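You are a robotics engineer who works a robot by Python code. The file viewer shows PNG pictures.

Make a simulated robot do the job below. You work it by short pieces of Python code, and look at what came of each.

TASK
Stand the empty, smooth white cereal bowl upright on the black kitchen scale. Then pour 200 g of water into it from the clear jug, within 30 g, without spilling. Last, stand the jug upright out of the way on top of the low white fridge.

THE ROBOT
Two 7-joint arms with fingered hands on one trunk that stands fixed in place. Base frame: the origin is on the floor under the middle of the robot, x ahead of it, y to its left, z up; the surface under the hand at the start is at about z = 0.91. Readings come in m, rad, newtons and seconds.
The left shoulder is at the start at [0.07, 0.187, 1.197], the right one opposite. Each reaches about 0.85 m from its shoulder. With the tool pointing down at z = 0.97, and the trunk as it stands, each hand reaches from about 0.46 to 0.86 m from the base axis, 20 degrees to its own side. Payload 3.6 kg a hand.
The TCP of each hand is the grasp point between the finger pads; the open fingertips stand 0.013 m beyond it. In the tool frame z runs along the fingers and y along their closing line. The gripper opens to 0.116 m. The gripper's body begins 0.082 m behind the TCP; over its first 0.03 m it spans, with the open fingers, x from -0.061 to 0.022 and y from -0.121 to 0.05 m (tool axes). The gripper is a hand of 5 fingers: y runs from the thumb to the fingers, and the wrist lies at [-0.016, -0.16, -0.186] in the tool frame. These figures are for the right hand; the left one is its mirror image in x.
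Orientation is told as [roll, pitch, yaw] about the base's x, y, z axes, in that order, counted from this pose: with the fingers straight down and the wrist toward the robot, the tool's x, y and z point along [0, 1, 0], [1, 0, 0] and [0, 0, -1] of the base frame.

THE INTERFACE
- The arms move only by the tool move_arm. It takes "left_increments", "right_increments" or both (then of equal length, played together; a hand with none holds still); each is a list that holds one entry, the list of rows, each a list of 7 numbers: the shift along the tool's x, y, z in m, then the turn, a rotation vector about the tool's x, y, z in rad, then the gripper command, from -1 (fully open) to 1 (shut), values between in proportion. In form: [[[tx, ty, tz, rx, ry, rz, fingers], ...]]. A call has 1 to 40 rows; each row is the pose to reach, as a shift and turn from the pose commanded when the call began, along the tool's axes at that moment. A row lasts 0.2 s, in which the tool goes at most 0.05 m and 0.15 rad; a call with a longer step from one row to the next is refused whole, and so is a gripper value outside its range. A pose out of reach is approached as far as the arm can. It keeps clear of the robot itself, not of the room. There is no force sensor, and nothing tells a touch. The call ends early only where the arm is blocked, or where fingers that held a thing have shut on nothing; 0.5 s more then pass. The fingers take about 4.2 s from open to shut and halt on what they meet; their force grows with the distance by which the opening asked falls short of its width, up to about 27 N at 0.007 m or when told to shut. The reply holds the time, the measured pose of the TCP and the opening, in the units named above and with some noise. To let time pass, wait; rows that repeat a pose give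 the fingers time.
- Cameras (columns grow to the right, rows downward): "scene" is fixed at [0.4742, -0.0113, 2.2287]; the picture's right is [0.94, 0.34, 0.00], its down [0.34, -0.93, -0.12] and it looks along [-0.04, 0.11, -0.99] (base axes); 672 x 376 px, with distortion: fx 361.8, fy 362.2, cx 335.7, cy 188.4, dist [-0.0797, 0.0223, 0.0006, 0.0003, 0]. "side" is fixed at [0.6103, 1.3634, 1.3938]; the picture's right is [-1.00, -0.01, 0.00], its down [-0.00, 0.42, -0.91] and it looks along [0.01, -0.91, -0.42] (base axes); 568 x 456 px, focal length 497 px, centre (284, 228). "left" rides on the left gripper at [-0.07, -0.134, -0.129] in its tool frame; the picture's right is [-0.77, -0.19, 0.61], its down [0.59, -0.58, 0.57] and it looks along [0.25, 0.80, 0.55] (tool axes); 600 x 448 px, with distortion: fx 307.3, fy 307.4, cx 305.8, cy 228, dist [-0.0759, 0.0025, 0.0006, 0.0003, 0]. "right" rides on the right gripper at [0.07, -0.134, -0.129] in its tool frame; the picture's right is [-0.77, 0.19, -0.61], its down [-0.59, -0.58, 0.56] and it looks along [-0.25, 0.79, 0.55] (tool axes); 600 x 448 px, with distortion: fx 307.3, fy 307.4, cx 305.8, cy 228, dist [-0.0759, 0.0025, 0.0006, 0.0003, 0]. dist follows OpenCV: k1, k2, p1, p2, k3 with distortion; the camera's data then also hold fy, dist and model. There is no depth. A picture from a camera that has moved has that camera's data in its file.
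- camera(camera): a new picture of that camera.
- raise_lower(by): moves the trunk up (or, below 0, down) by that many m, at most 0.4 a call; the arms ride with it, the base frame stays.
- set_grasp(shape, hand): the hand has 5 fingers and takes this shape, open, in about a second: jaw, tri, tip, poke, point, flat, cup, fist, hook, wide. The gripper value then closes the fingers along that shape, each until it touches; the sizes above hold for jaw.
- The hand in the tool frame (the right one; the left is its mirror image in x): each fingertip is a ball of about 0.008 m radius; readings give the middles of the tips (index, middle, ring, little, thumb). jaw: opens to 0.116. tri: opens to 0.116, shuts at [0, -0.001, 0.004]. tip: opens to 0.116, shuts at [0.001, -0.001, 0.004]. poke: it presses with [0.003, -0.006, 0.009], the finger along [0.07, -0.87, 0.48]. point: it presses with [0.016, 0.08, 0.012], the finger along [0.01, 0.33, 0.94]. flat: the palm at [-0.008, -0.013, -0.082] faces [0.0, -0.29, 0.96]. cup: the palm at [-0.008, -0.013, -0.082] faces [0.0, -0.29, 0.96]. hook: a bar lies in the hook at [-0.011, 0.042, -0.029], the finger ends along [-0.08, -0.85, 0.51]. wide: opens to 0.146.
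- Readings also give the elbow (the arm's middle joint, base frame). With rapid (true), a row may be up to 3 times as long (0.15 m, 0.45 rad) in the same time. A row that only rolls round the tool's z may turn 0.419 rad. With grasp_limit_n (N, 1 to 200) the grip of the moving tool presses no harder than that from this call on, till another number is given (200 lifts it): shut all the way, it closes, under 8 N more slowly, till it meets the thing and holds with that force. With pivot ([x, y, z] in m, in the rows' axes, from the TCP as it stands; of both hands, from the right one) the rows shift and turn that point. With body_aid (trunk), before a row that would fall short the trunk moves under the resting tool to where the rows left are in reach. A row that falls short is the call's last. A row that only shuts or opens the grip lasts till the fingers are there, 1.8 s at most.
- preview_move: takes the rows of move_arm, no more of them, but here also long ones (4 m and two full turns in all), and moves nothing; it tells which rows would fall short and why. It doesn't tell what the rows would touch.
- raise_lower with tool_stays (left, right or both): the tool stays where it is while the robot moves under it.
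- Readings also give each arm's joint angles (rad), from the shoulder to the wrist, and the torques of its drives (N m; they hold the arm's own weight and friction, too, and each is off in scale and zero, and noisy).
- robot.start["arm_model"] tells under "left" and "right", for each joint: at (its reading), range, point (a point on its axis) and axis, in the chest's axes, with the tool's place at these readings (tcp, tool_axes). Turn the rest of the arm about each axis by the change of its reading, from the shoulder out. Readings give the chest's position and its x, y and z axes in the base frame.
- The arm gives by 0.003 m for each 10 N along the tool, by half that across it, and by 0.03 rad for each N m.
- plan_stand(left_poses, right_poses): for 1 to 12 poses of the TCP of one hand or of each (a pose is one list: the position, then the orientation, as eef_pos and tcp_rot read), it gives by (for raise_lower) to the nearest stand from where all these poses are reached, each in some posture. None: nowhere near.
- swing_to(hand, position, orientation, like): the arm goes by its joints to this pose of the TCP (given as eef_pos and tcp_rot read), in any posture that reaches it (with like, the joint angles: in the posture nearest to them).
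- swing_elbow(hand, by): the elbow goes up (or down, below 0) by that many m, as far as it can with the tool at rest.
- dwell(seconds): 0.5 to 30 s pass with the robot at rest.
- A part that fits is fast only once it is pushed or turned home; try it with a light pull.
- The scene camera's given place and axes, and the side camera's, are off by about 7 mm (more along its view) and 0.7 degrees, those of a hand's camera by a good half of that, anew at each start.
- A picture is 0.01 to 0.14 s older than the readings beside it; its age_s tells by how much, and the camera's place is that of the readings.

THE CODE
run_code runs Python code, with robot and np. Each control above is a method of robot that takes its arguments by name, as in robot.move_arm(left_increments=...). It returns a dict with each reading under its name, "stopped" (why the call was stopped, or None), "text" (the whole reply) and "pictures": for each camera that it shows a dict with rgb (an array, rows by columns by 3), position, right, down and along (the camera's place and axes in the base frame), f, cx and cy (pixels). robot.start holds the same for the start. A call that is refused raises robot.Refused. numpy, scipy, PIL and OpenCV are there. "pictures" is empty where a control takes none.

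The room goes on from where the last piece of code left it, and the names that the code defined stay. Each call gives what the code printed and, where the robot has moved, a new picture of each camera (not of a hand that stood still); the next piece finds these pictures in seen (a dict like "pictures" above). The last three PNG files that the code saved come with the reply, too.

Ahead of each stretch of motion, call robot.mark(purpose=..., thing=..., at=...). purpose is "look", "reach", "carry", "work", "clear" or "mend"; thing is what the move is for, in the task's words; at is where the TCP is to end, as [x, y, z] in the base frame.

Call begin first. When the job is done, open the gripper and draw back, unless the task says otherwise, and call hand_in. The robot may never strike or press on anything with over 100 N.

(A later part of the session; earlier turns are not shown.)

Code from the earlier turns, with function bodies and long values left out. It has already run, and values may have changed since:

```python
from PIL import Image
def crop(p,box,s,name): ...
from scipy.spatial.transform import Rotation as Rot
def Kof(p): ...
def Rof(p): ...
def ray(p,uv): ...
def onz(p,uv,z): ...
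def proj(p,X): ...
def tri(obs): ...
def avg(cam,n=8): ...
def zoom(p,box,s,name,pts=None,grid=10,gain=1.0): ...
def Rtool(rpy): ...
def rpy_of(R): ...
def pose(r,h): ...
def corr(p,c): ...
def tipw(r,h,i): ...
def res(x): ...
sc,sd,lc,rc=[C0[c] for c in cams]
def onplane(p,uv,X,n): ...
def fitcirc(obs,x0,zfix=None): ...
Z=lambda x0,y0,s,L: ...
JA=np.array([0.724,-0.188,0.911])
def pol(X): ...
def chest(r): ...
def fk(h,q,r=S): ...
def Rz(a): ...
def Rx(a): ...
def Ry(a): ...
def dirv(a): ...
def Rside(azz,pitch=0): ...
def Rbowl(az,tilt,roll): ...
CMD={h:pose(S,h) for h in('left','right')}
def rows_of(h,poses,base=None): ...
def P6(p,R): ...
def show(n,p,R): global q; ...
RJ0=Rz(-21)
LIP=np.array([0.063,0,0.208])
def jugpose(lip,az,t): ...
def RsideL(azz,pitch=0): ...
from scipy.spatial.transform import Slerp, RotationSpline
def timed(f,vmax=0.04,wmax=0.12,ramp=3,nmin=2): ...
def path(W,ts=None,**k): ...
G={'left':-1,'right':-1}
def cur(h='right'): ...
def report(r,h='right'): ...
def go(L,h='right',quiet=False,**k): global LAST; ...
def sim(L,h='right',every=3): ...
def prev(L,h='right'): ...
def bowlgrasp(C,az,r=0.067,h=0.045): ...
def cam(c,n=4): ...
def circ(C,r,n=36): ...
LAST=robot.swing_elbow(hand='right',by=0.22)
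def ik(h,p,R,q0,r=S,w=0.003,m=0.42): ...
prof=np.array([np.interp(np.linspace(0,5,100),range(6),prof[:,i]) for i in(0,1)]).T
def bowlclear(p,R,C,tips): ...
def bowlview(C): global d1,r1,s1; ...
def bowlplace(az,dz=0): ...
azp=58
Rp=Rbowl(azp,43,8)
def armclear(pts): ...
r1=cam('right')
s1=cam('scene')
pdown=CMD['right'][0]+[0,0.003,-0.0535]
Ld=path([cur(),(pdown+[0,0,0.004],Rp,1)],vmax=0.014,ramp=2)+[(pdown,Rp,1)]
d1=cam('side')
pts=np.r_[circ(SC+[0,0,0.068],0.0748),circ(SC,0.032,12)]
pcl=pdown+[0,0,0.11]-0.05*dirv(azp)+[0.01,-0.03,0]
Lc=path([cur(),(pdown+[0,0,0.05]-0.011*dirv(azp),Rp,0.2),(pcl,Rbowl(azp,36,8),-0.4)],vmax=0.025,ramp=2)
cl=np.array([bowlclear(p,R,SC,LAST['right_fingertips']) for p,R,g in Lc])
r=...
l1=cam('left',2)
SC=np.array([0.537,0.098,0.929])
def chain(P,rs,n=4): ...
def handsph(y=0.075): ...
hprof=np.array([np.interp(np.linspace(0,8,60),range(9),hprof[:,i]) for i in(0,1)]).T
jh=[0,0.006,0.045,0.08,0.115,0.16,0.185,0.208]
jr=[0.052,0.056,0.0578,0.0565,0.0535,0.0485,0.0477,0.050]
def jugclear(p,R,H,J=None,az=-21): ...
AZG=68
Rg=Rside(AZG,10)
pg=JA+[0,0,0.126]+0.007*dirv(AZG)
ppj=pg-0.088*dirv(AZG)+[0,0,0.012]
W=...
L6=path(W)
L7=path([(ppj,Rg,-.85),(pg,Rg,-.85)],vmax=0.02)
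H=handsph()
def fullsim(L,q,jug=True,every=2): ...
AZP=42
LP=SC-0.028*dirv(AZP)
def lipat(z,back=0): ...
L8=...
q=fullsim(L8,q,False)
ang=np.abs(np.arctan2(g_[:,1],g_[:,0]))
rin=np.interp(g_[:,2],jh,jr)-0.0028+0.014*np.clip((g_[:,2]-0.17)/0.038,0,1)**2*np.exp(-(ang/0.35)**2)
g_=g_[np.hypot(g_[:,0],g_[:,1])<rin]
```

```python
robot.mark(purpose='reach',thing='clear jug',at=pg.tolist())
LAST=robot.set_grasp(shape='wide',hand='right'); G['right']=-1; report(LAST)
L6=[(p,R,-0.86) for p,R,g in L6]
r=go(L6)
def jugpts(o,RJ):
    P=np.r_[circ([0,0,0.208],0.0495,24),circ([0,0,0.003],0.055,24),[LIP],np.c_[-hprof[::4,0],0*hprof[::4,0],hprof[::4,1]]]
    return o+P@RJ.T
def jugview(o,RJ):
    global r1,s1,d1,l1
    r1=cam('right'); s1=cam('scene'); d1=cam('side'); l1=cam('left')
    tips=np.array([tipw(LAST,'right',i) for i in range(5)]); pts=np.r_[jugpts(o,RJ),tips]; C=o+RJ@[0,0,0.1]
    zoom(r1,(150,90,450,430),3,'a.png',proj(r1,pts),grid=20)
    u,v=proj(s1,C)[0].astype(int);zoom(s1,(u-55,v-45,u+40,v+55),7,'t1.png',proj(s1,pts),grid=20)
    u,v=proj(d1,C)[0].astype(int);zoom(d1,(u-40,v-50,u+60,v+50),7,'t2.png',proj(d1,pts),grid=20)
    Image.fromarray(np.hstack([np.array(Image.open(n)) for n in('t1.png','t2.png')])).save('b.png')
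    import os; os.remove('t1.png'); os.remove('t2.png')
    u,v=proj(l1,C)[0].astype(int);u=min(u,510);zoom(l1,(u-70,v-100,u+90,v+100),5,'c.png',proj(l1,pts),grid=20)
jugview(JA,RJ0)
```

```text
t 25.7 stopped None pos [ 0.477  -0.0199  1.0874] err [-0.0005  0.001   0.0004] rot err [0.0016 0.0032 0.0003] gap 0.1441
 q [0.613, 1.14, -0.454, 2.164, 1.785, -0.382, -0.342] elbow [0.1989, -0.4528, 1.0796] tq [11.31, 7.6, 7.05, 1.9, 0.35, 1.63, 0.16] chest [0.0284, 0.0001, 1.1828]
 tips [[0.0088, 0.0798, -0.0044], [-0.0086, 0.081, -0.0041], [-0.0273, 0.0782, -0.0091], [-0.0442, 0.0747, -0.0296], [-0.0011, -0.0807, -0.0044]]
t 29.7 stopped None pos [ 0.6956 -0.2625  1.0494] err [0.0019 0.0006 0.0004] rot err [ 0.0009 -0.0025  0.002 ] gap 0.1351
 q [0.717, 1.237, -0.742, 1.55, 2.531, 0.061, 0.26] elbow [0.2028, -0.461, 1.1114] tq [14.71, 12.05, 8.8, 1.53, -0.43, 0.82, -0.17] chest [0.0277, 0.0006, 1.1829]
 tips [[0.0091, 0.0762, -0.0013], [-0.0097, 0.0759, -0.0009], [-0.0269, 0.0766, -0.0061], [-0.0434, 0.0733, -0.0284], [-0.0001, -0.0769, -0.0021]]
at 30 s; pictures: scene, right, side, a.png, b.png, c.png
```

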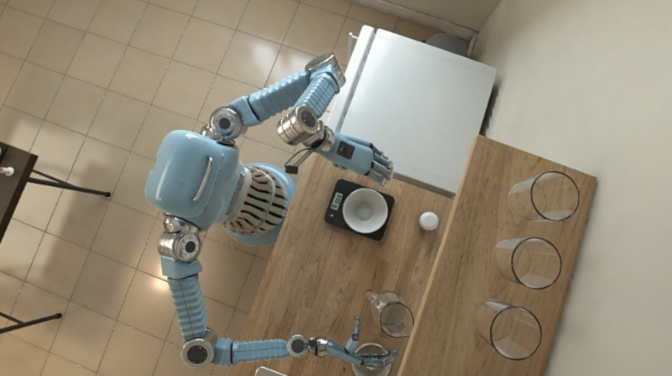

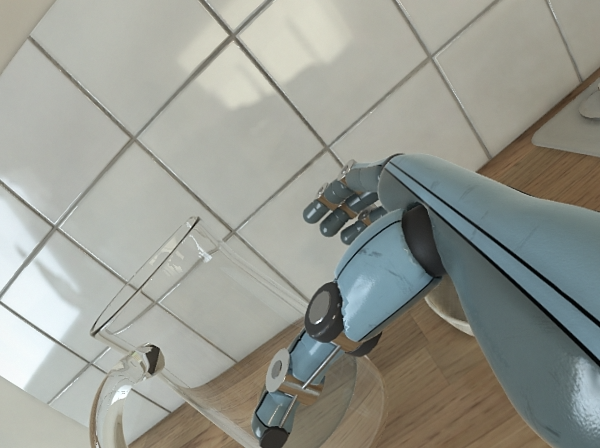

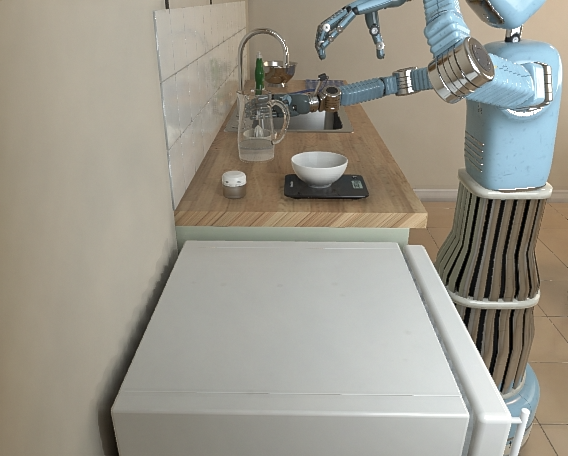

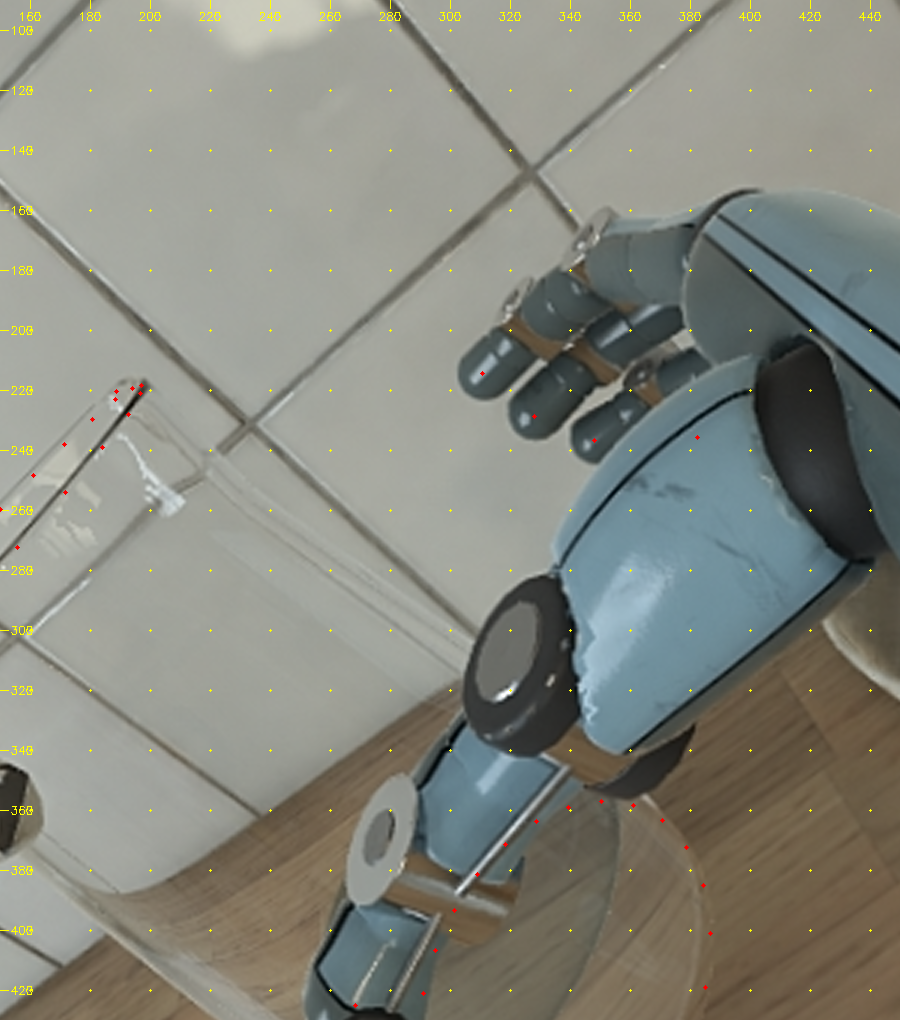

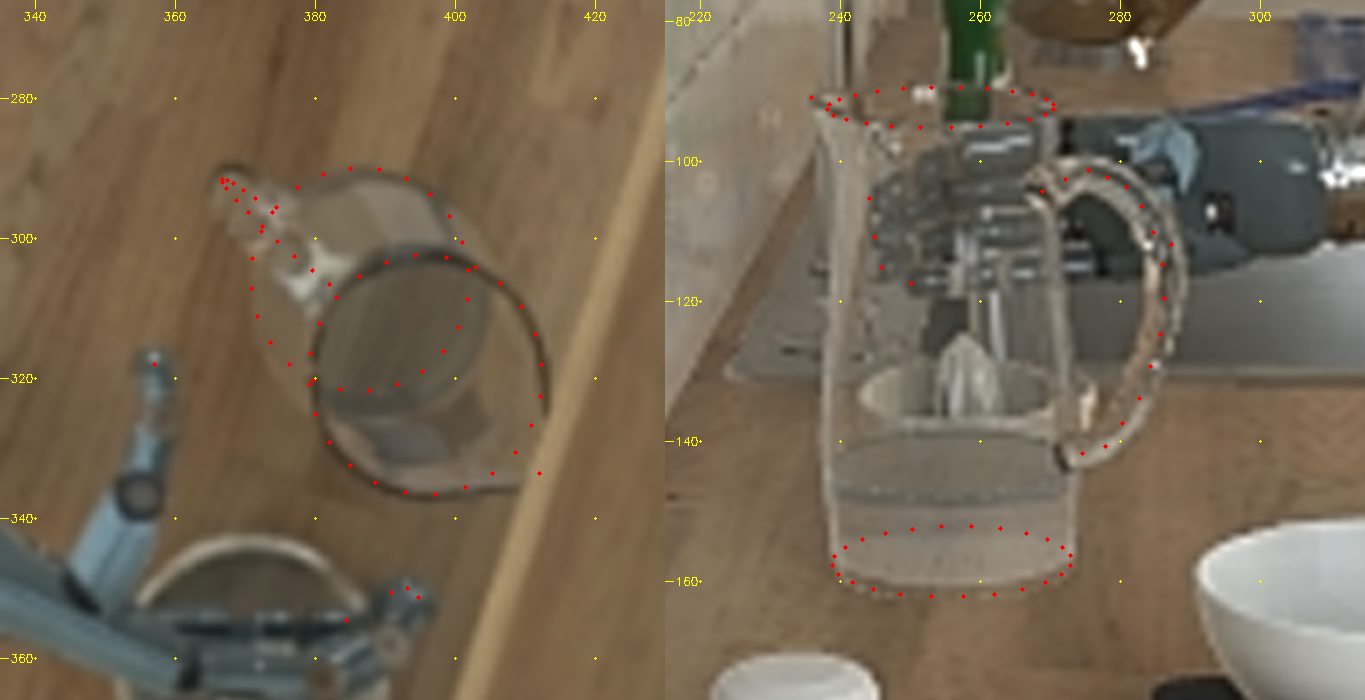

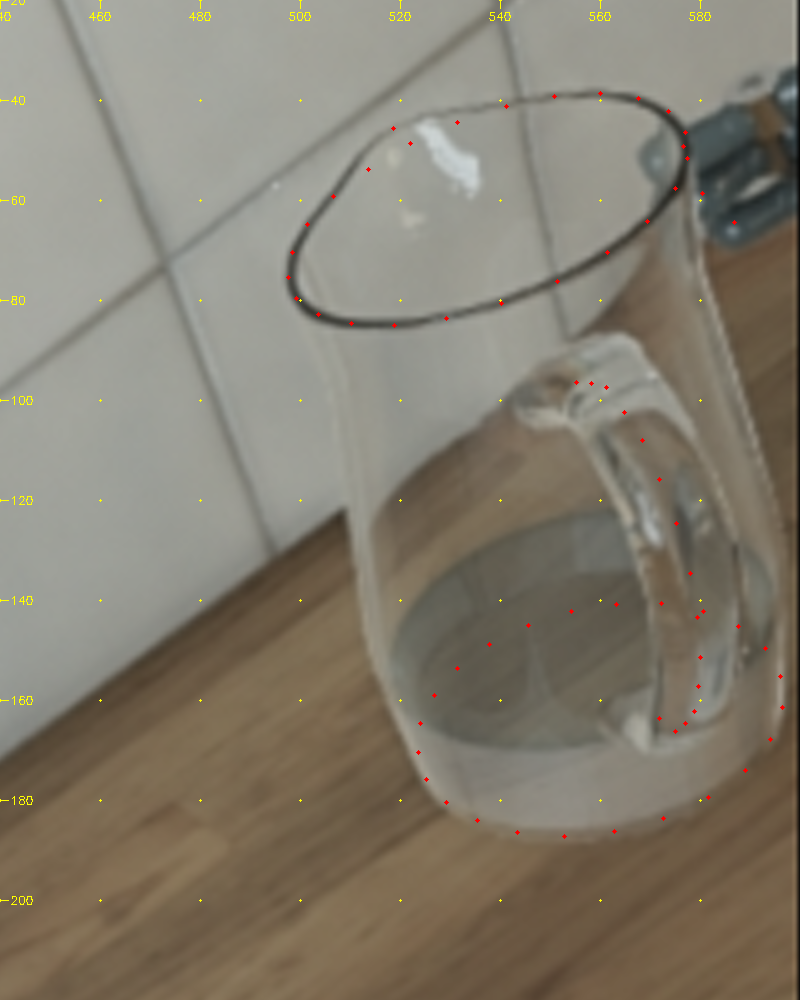

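```python
p_,R_=pose(LAST,'right')
for n,uv in[('th1',(355,336.7)),('th2',(357.7,326.3)),('tip',(357,318.3))]:
    print(n,R_.T@(onplane(s1,uv,p_+R_@[0.011,0,0],R_[:,0])-p_))
pg=JA+[0,0,0.126]+0.007*dirv(AZG)-0.0015*Rg[:,1]
L7=path([cur(),(pg-0.03*dirv(AZG),Rg,-.86),(pg,Rg,-.86)],vmax=0.02,ramp=2)
r=go(L7); jugview(JA,RJ0)
```

```text
th1 [ 0.011  -0.0477 -0.0487]
th2 [ 0.011  -0.0613 -0.0199]
tip [ 0.011  -0.0784 -0.0033]
t 31.4 stopped None pos [ 0.7253 -0.1814  1.0364] err [ 0.0001 -0.0005 -0.0006] rot err [ 0.0001 -0.0044  0.002 ] gap 0.1351
 q [0.981, 1.129, -1.066, 1.534, 2.567, 0.272, 0.291] elbow [0.2583, -0.4268, 1.1202] tq [15.86, 9.1, 8.36, 0.43, -0.68, 0.77, -0.1] chest [0.0279, 0.0007, 1.1825]
 tips [[0.0091, 0.0762, -0.0013], [-0.0097, 0.0759, -0.0009], [-0.0269, 0.0766, -0.0061], [-0.0434, 0.0733, -0.0284], [-0.0001, -0.0769, -0.0021]]
at 31 s; pictures: scene, right, side, a.png, b.png, c.png
```

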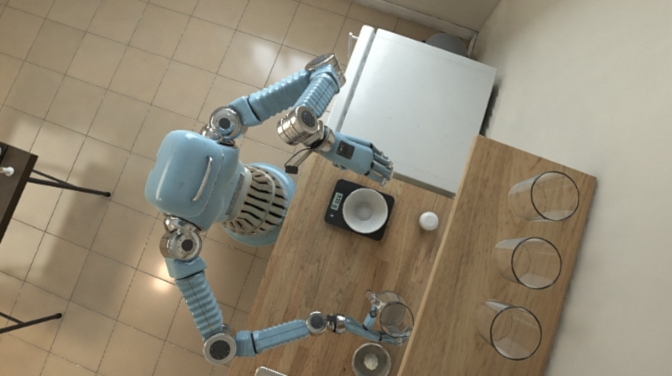

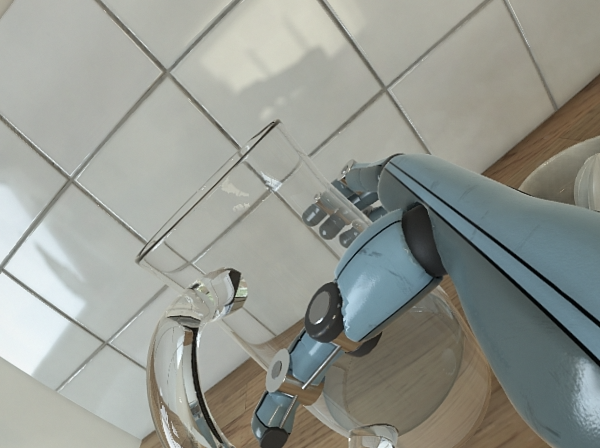

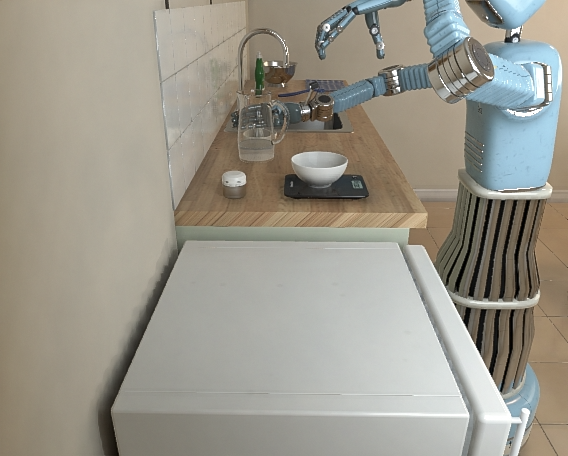

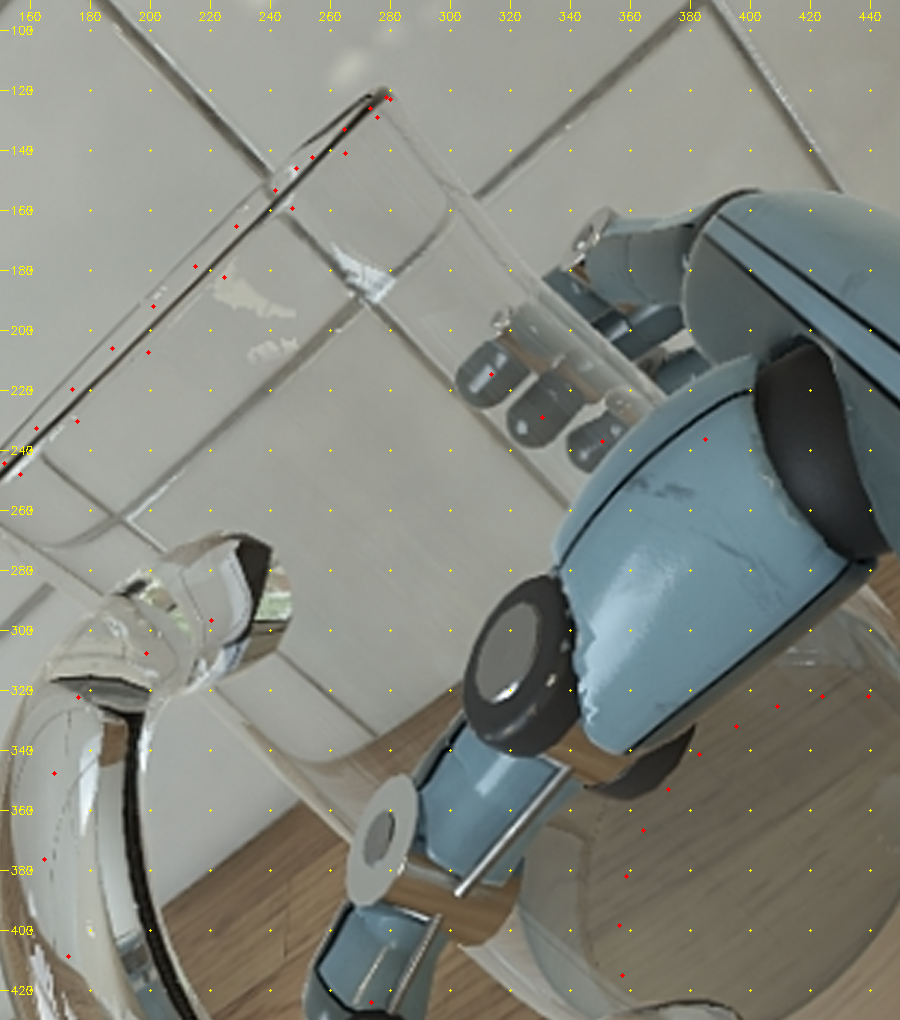

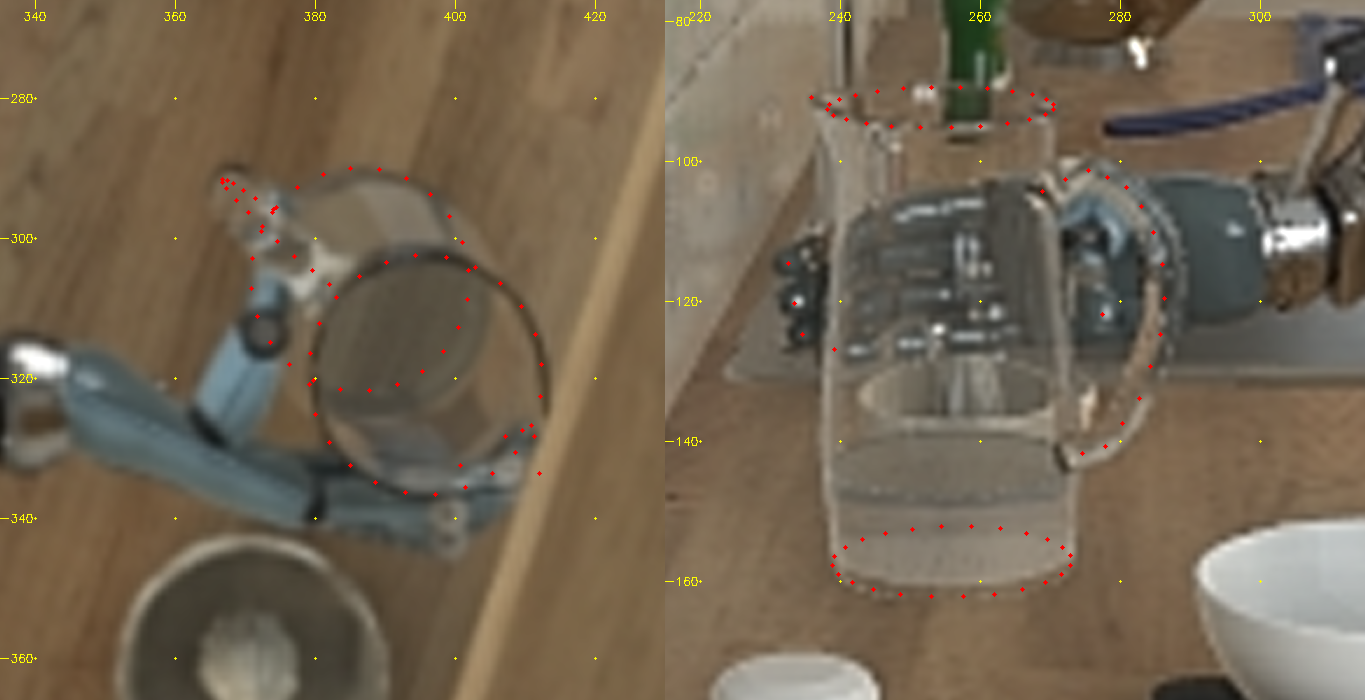

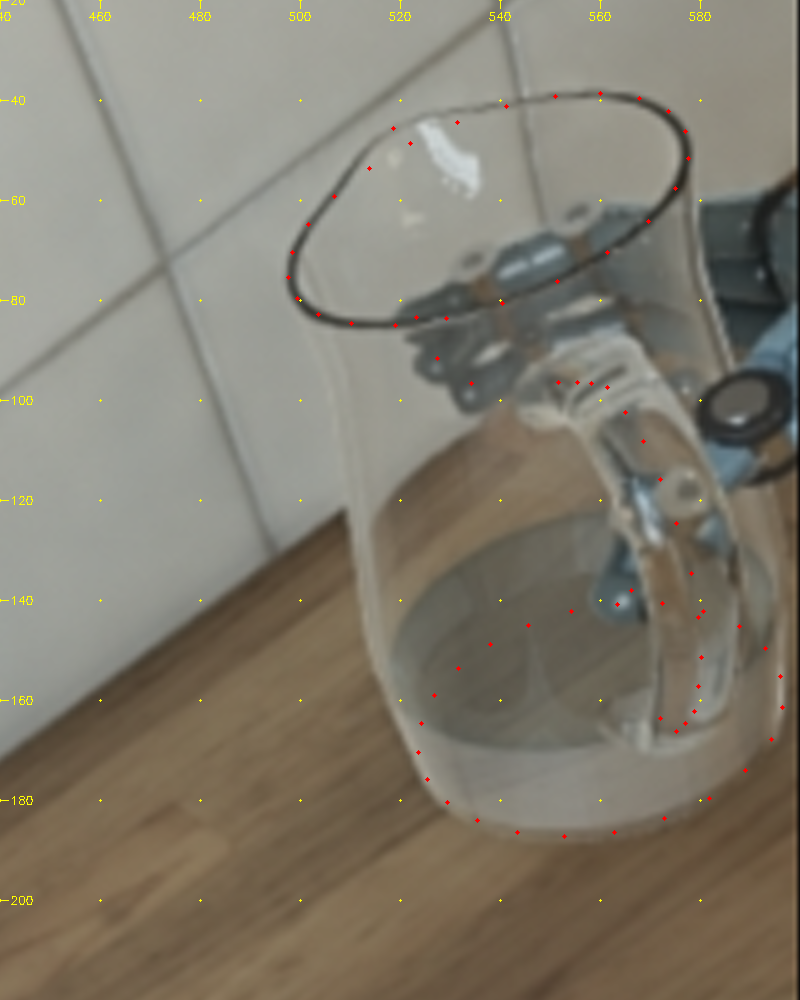

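```python
r_pre=r1; tq0=np.array(LAST['right_joint torques'])
r=go([(pg,Rg,1.0)]); jugview(JA,RJ0)
```

```text
t 33.5 stopped None pos [ 0.7266 -0.1827  1.0381] err [ 0.0014 -0.0018  0.0011] rot err [-0.0012 -0.0049 -0.    ] gap 0.1048
 q [0.983, 1.127, -1.066, 1.532, 2.567, 0.271, 0.29] elbow [0.2607, -0.4279, 1.1201] tq [14.71, 8.73, 6.9, 2.5, -0.68, 0.26, -0.16] chest [0.0288, 0.0001, 1.1839]
 tips [[0.0078, 0.0518, 0.0063], [-0.01, 0.0553, 0.0048], [-0.027, 0.0587, -0.0004], [-0.0439, 0.0665, -0.0206], [-0.0003, -0.0646, 0.0037]]
at 34 s; pictures: scene, right, side, a.png, b.png, c.png
```

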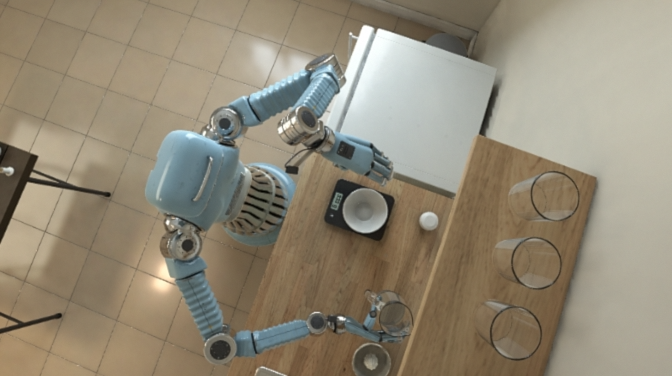

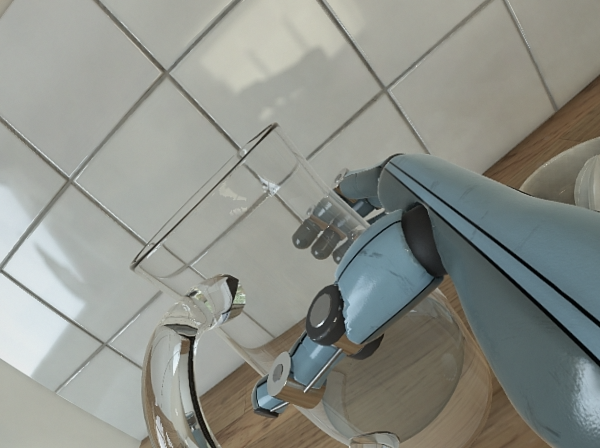

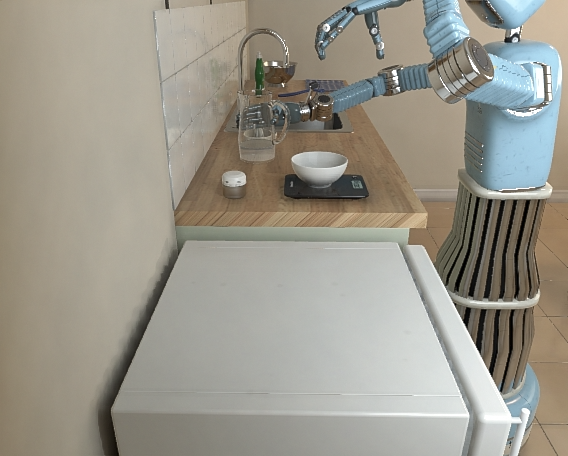

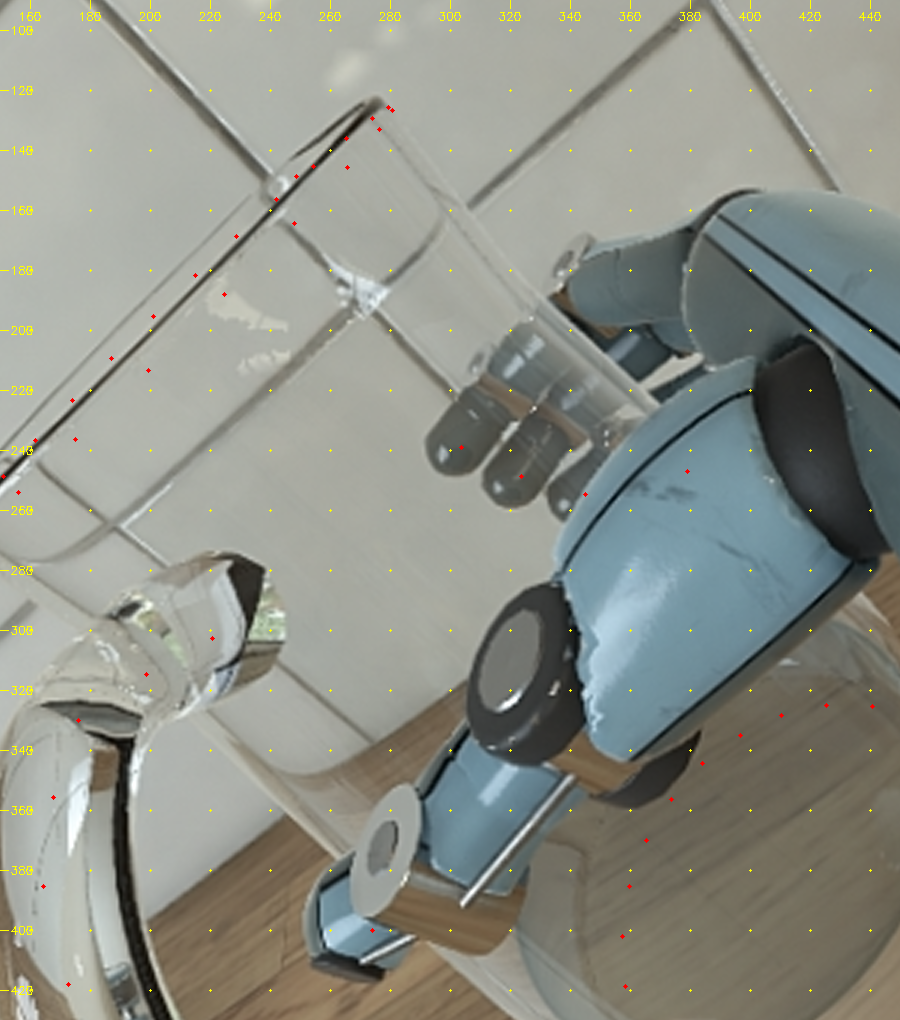

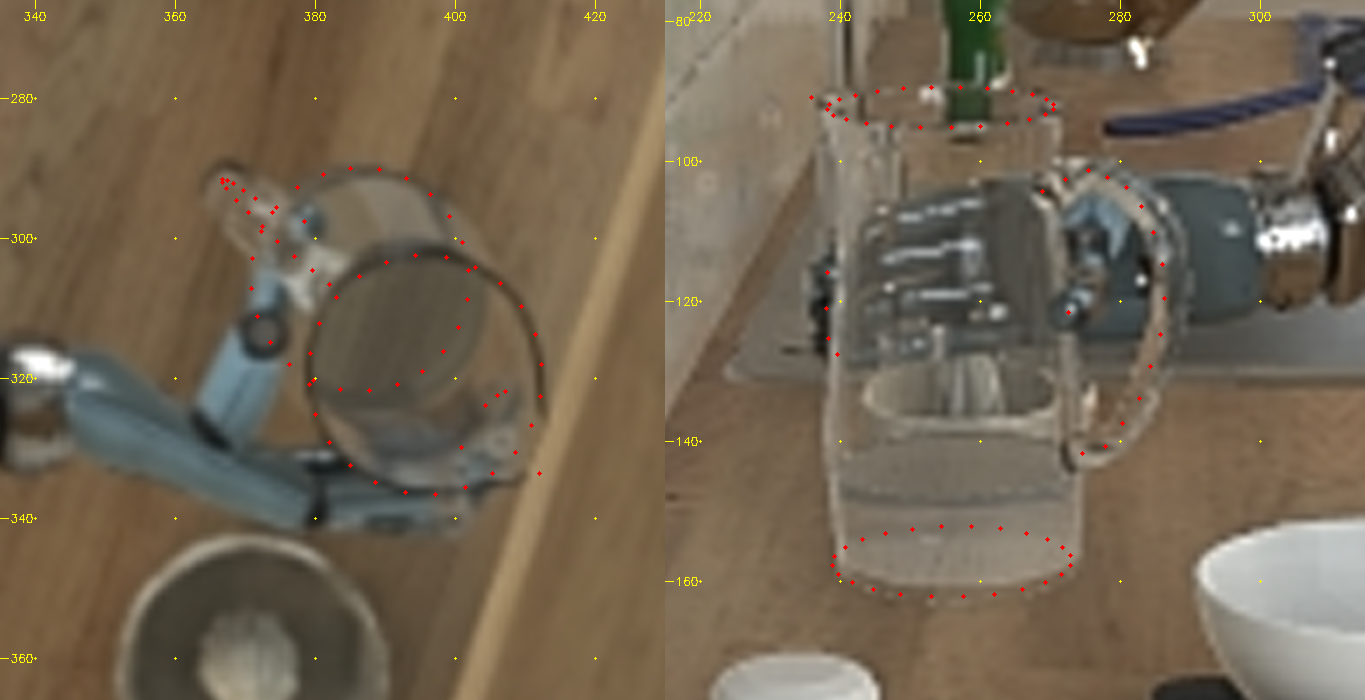

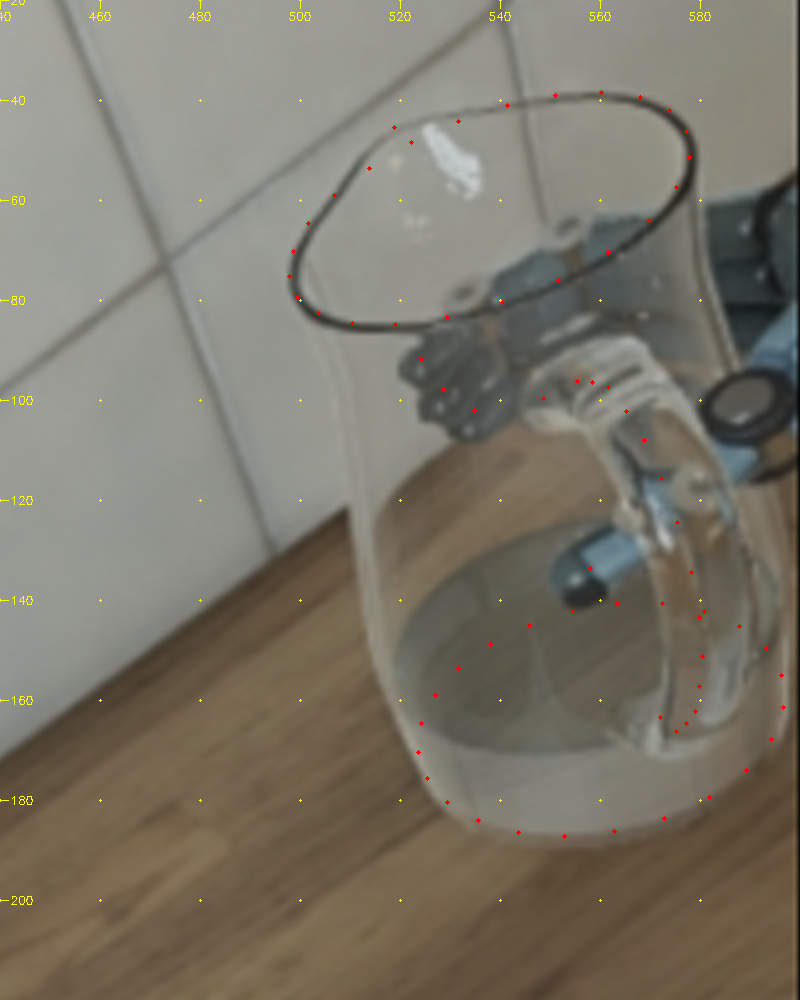

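```python
JA=np.array([0.7215,-0.1875,0.911]); r_g=r1
p_,R_=pose(LAST,'right')
Tp=RJ0.T@((p_+pg)/2-JA); TR=RJ0.T@Rg
def jugnow():
    p,R=pose(LAST,'right'); RJ=R@TR.T; return p-RJ@Tp,RJ
robot.mark(purpose='carry',thing='clear jug',at=jugpose(lipat(1.07),AZP,55)[0].tolist())
r=go(path([cur(),(pg+[0,0,0.032],Rg,1)],vmax=0.012,ramp=2)); jugview(*jugnow())
```

```text
t 35.7 stopped None pos [ 0.7256 -0.1806  1.0694] err [0.0004 0.0003 0.0004] rot err [-0.0004  0.0023  0.001 ] gap 0.1068
 q [1.115, 1.204, -1.196, 1.59, 2.658, 0.305, 0.314] elbow [0.2616, -0.4319, 1.1595] tq [23.51, 11.53, 14.32, 0.57, -0.89, 1.96, 0.36] chest [0.0304, -0.0002, 1.1828]
 tips [[0.0081, 0.0517, 0.0045], [-0.0111, 0.0543, 0.005], [-0.0273, 0.0582, -0.0006], [-0.045, 0.0642, -0.0163], [-0.0008, -0.0657, 0.0041]]
at 36 s; pictures: scene, right, side, a.png, b.png, c.png
```

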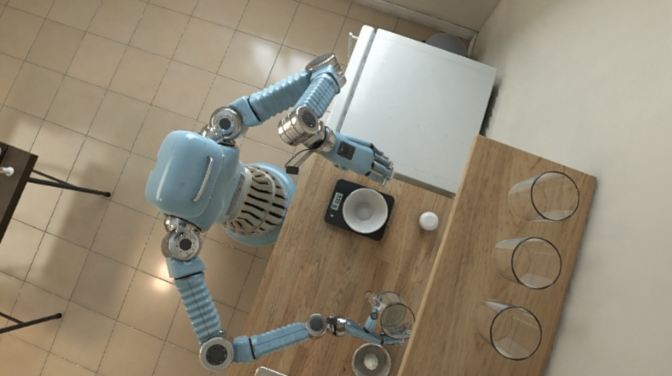

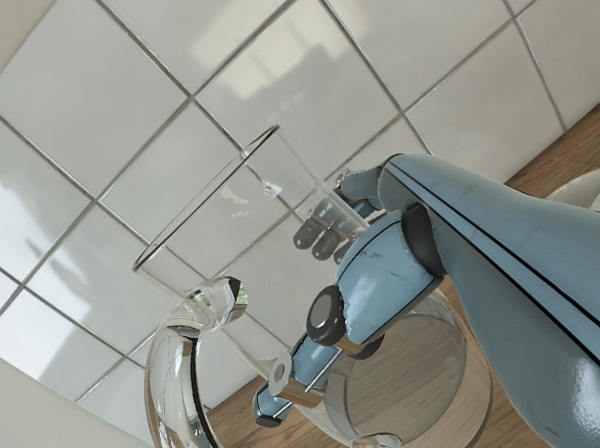

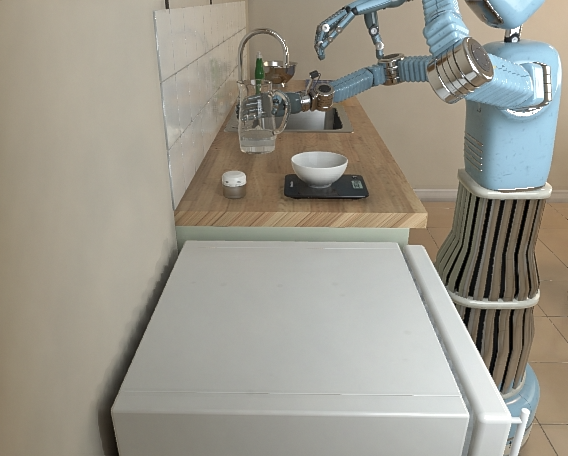

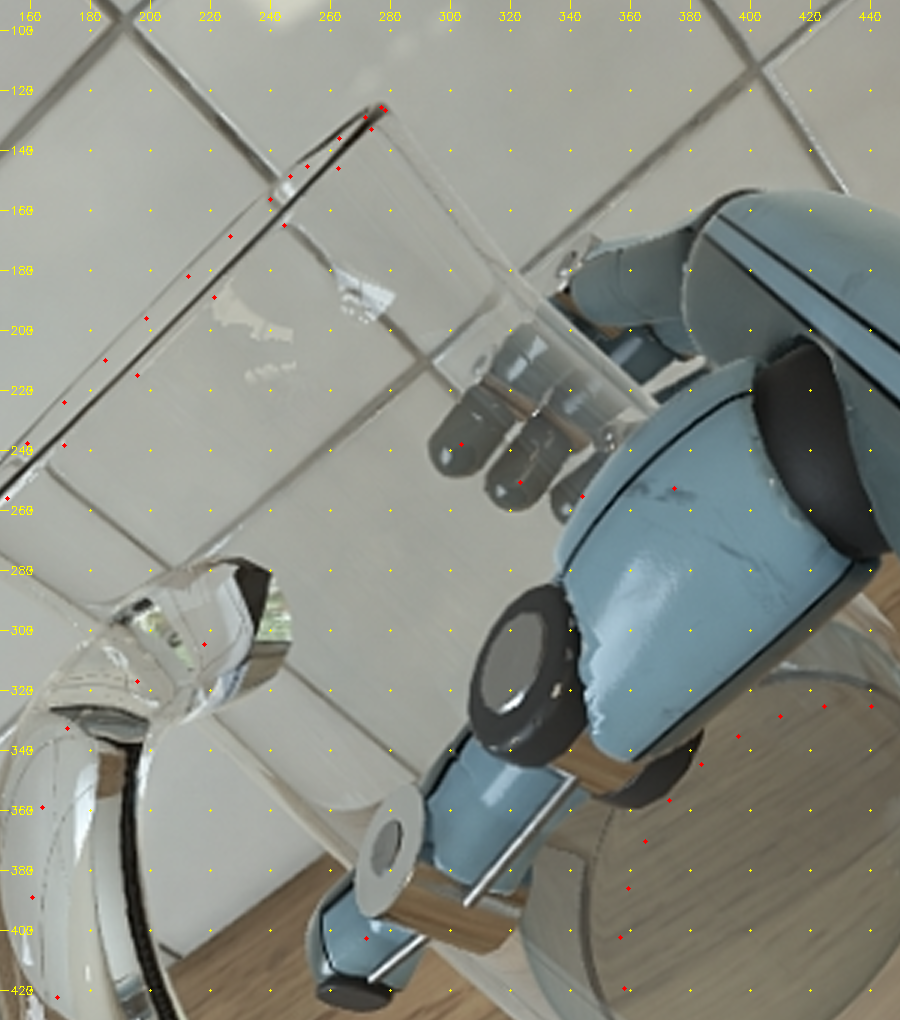

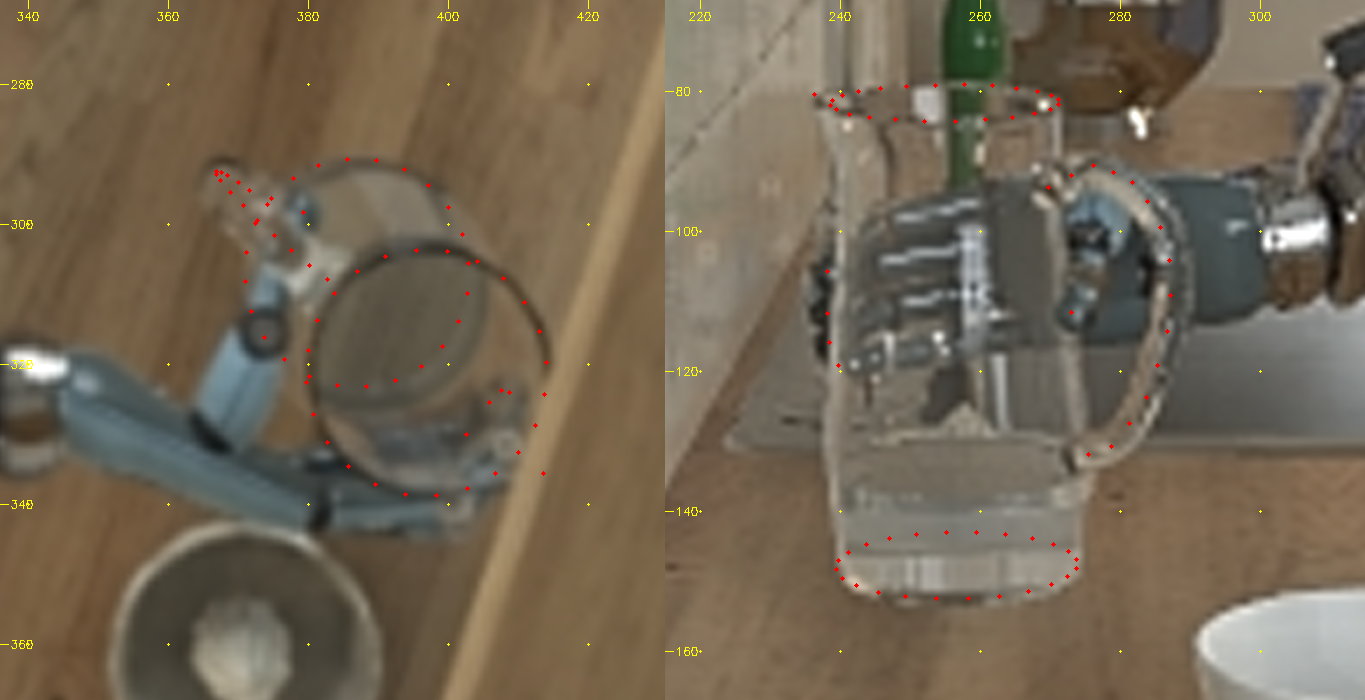

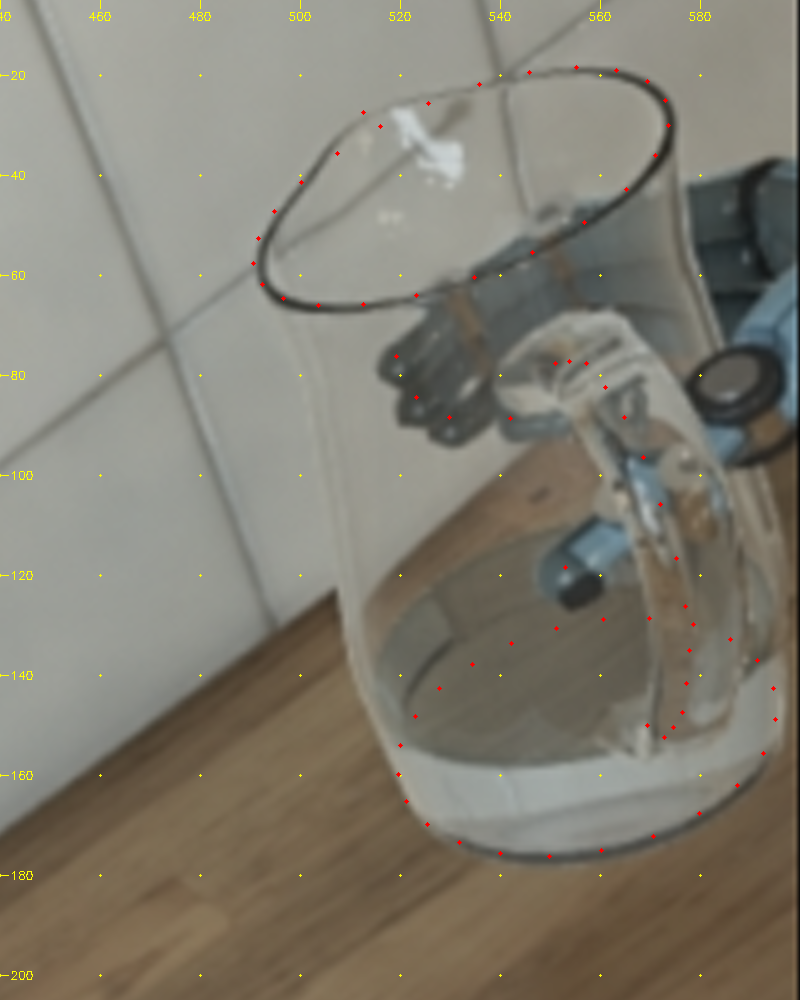

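```python
Tp=Tp+[0,0,0.001]
JP=np.vstack([circ([0,0,h],np.interp(h,jh,jr),24) for h in np.linspace(0,0.208,30)]+[[LIP]]+[np.c_[-hprof[:,0]-0.007,0*hprof[:,0],hprof[:,1]]])
Hc=handsph(0.061)
def envclear(p,R):
    RJ=R@TR.T;o=p-RJ@Tp
    X=np.r_[o+JP@RJ.T,p+Hc[:,:3]@R.T]; rad=np.r_[np.zeros(len(JP)),Hc[:,3]]
    D=X-SC; rz=np.c_[np.hypot(D[:,0],D[:,1]),D[:,2]]
    b=(np.min(np.linalg.norm(rz[:,None]-prof[None,::3],axis=2),1)-0.003-rad).min()
    def box(lo,hi): return (np.linalg.norm(np.maximum(0,np.maximum(np.array(lo)-X,X-np.array(hi))),axis=1)-rad).min()
    pl,Rl=CMD['left']; HL=handsph(0.066)*[-1,1,1,1]; XL=pl+HL[:,:3]@Rl.T
    lh=(np.linalg.norm(X[:,None]-XL[None],axis=2)-rad[:,None]-HL[None,:,3]).min()
    return np.round([b,box([.41,.012,.9],[.632,.187,.933]),box([.279,-2,.8],[.9,.248,.911]),lh],3)
W=[cur(),(*jugpose([0.62,-0.095,1.17],8,0),1),(*jugpose(lipat(1.135,0.045)+[0.02,-0.012,0],35,22),1),(*jugpose(lipat(1.07,0.004),AZP,50),1)]
L8=path(W,vmax=0.024,wmax=0.08,ramp=4)
for p,R,g in L8: print(p,envclear(p,R))
fullsim(L8,np.array(LAST['right_joint angles']),False,4)
prev(L8+[(*jugpose(lipat(1.022),AZP,82),1)])
if min(envclear(p,R).min() for p,R,g in L8)>0.015:
    r=go(L8)
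def pourview():
    global r1,s1,d1,l1
    o,RJ=jugnow(); r1=cam('right',2); d1=cam('side',3); l1=cam('left',2); pts=jugpts(o,RJ)
    print('tilt',np.degrees(np.arccos(RJ[2,2])),'lip',o+RJ@LIP)
    zoom(r1,(100,20,500,448),2.4,'a.png',proj(r1,pts),grid=20)
    zoom(d1,(270,70,430,205),7,'b.png',proj(d1,pts),grid=20)
    zoom(l1,(380,200,600,448),4,'c.png',proj(l1,pts),grid=20)
pourview()
```

```text
[ 0.7226 -0.1798  1.0695] [0.191 0.16  0.031 0.342]
[ 0.7149 -0.1763  1.0708] [0.187 0.154 0.032 0.338]
[ 0.702  -0.1704  1.0731] [0.182 0.145 0.035 0.327]
[ 0.684  -0.162   1.0761] [0.169 0.132 0.038 0.313]
[ 0.6634 -0.1522  1.0794] [0.152 0.12  0.041 0.296]
[ 0.643  -0.1422  1.0825] [0.134 0.109 0.044 0.28 ]
[ 0.6226 -0.1318  1.0852] [0.118 0.1   0.047 0.265]
[ 0.6023 -0.1212  1.0873] [0.102 0.091 0.049 0.25 ]
[ 0.5822 -0.1102  1.0888] [0.087 0.081 0.05  0.237]
[ 0.5623 -0.0988  1.0895] [0.072 0.072 0.051 0.224]
[ 0.5425 -0.087   1.0895] [0.061 0.063 0.049 0.212]
[ 0.5228 -0.0753  1.0892] [0.052 0.054 0.047 0.201]
[ 0.5031 -0.0634  1.0887] [0.046 0.046 0.045 0.192]
[ 0.4836 -0.0513  1.088 ] [0.043 0.038 0.043 0.185]
[ 0.4643 -0.0388  1.0872] [0.044 0.031 0.041 0.179]
[ 0.4475 -0.027   1.0861] [0.046 0.025 0.039 0.17 ]
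[ 0.4351 -0.017   1.085 ] [0.049 0.021 0.037 0.161]
[ 0.4286 -0.0093  1.0838] [0.046 0.018 0.036 0.154]
[ 0.4279 -0.0041  1.0824] [0.041 0.018 0.035 0.151]
[0.4279 0.0006 1.0805] [0.037 0.021 0.034 0.149]
[0.4282 0.005  1.0781] [0.032 0.022 0.033 0.148]
[0.4288 0.0087 1.0752] [0.028 0.025 0.033 0.147]
[0.4298 0.0117 1.072 ] [0.023 0.029 0.032 0.148]
[0.4312 0.0134 1.069 ] [0.019 0.032 0.033 0.15 ]
[0.4325 0.0141 1.0668] [0.017 0.035 0.033 0.152]
[0.4334 0.0143 1.0654] [0.016 0.036 0.034 0.153]
[0.4337 0.0143 1.0649] [0.015 0.036 0.034 0.154]
0 [ 0.723 -0.18   1.069] e0.0000 [ 1.14  1.21 -1.24  1.59  2.6   0.31  0.39] elb [ 0.26 -0.43  1.16] wr [ 0.51 -0.29  1.09] arm 0.135 
4 [ 0.663 -0.152  1.079] e0.0000 [ 1.05  1.32 -1.15  1.77  2.41  0.21  0.54] elb [ 0.23 -0.45  1.17] wr [ 0.47 -0.3   1.1 ] arm 0.145 
8 [ 0.582 -0.11   1.089] e0.0000 [ 0.74  1.32 -0.76  1.92  2.29 -0.06  0.53] elb [ 0.2  -0.47  1.13] wr [ 0.43 -0.3   1.11] arm 0.154 
12 [ 0.503 -0.063  1.089] e0.0000 [ 0.78  1.39 -0.78  2.07  2.32 -0.23  0.6 ] elb [ 0.19 -0.48  1.16] wr [ 0.4  -0.28  1.13] arm 0.178 
16 [ 0.435 -0.017  1.085] e0.0000 [ 0.96  1.4  -0.92  2.15  2.3  -0.42  0.77] elb [ 0.21 -0.47  1.18] wr [ 0.4  -0.25  1.15] arm 0.203 
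20 [0.428 0.005 1.078] e0.0000 [ 1.2   1.28 -1.05  2.01  2.28 -0.71  0.98] elb [ 0.25 -0.44  1.19] wr [ 0.44 -0.22  1.18] arm 0.219 
24 [0.432 0.014 1.067] e0.0000 [ 1.35  1.16 -1.15  1.83  2.29 -0.96  1.13] elb [ 0.29 -0.41  1.2 ] wr [ 0.48 -0.19  1.2 ] arm 0.230 
26 [0.434 0.014 1.065] e0.0000 [ 1.37  1.14 -1.16  1.8   2.3  -1.    1.14] elb [ 0.3 -0.4  1.2] wr [ 0.49 -0.18  1.2 ] arm 0.231 
28 every row is in reach
right fingertips at the last pose, as now bent (base frame): [[0.453, 0.039, 1.022], [0.442, 0.024, 1.016], [0.436, 0.008, 1.01], [0.44, -0.015, 1.003], [0.435, 0.022, 1.136]]
tilt 0.13554032626199078 lip [ 0.7802 -0.2088  1.1497]
at 36 s; pictures: scene, side, a.png, b.png, c.png
```

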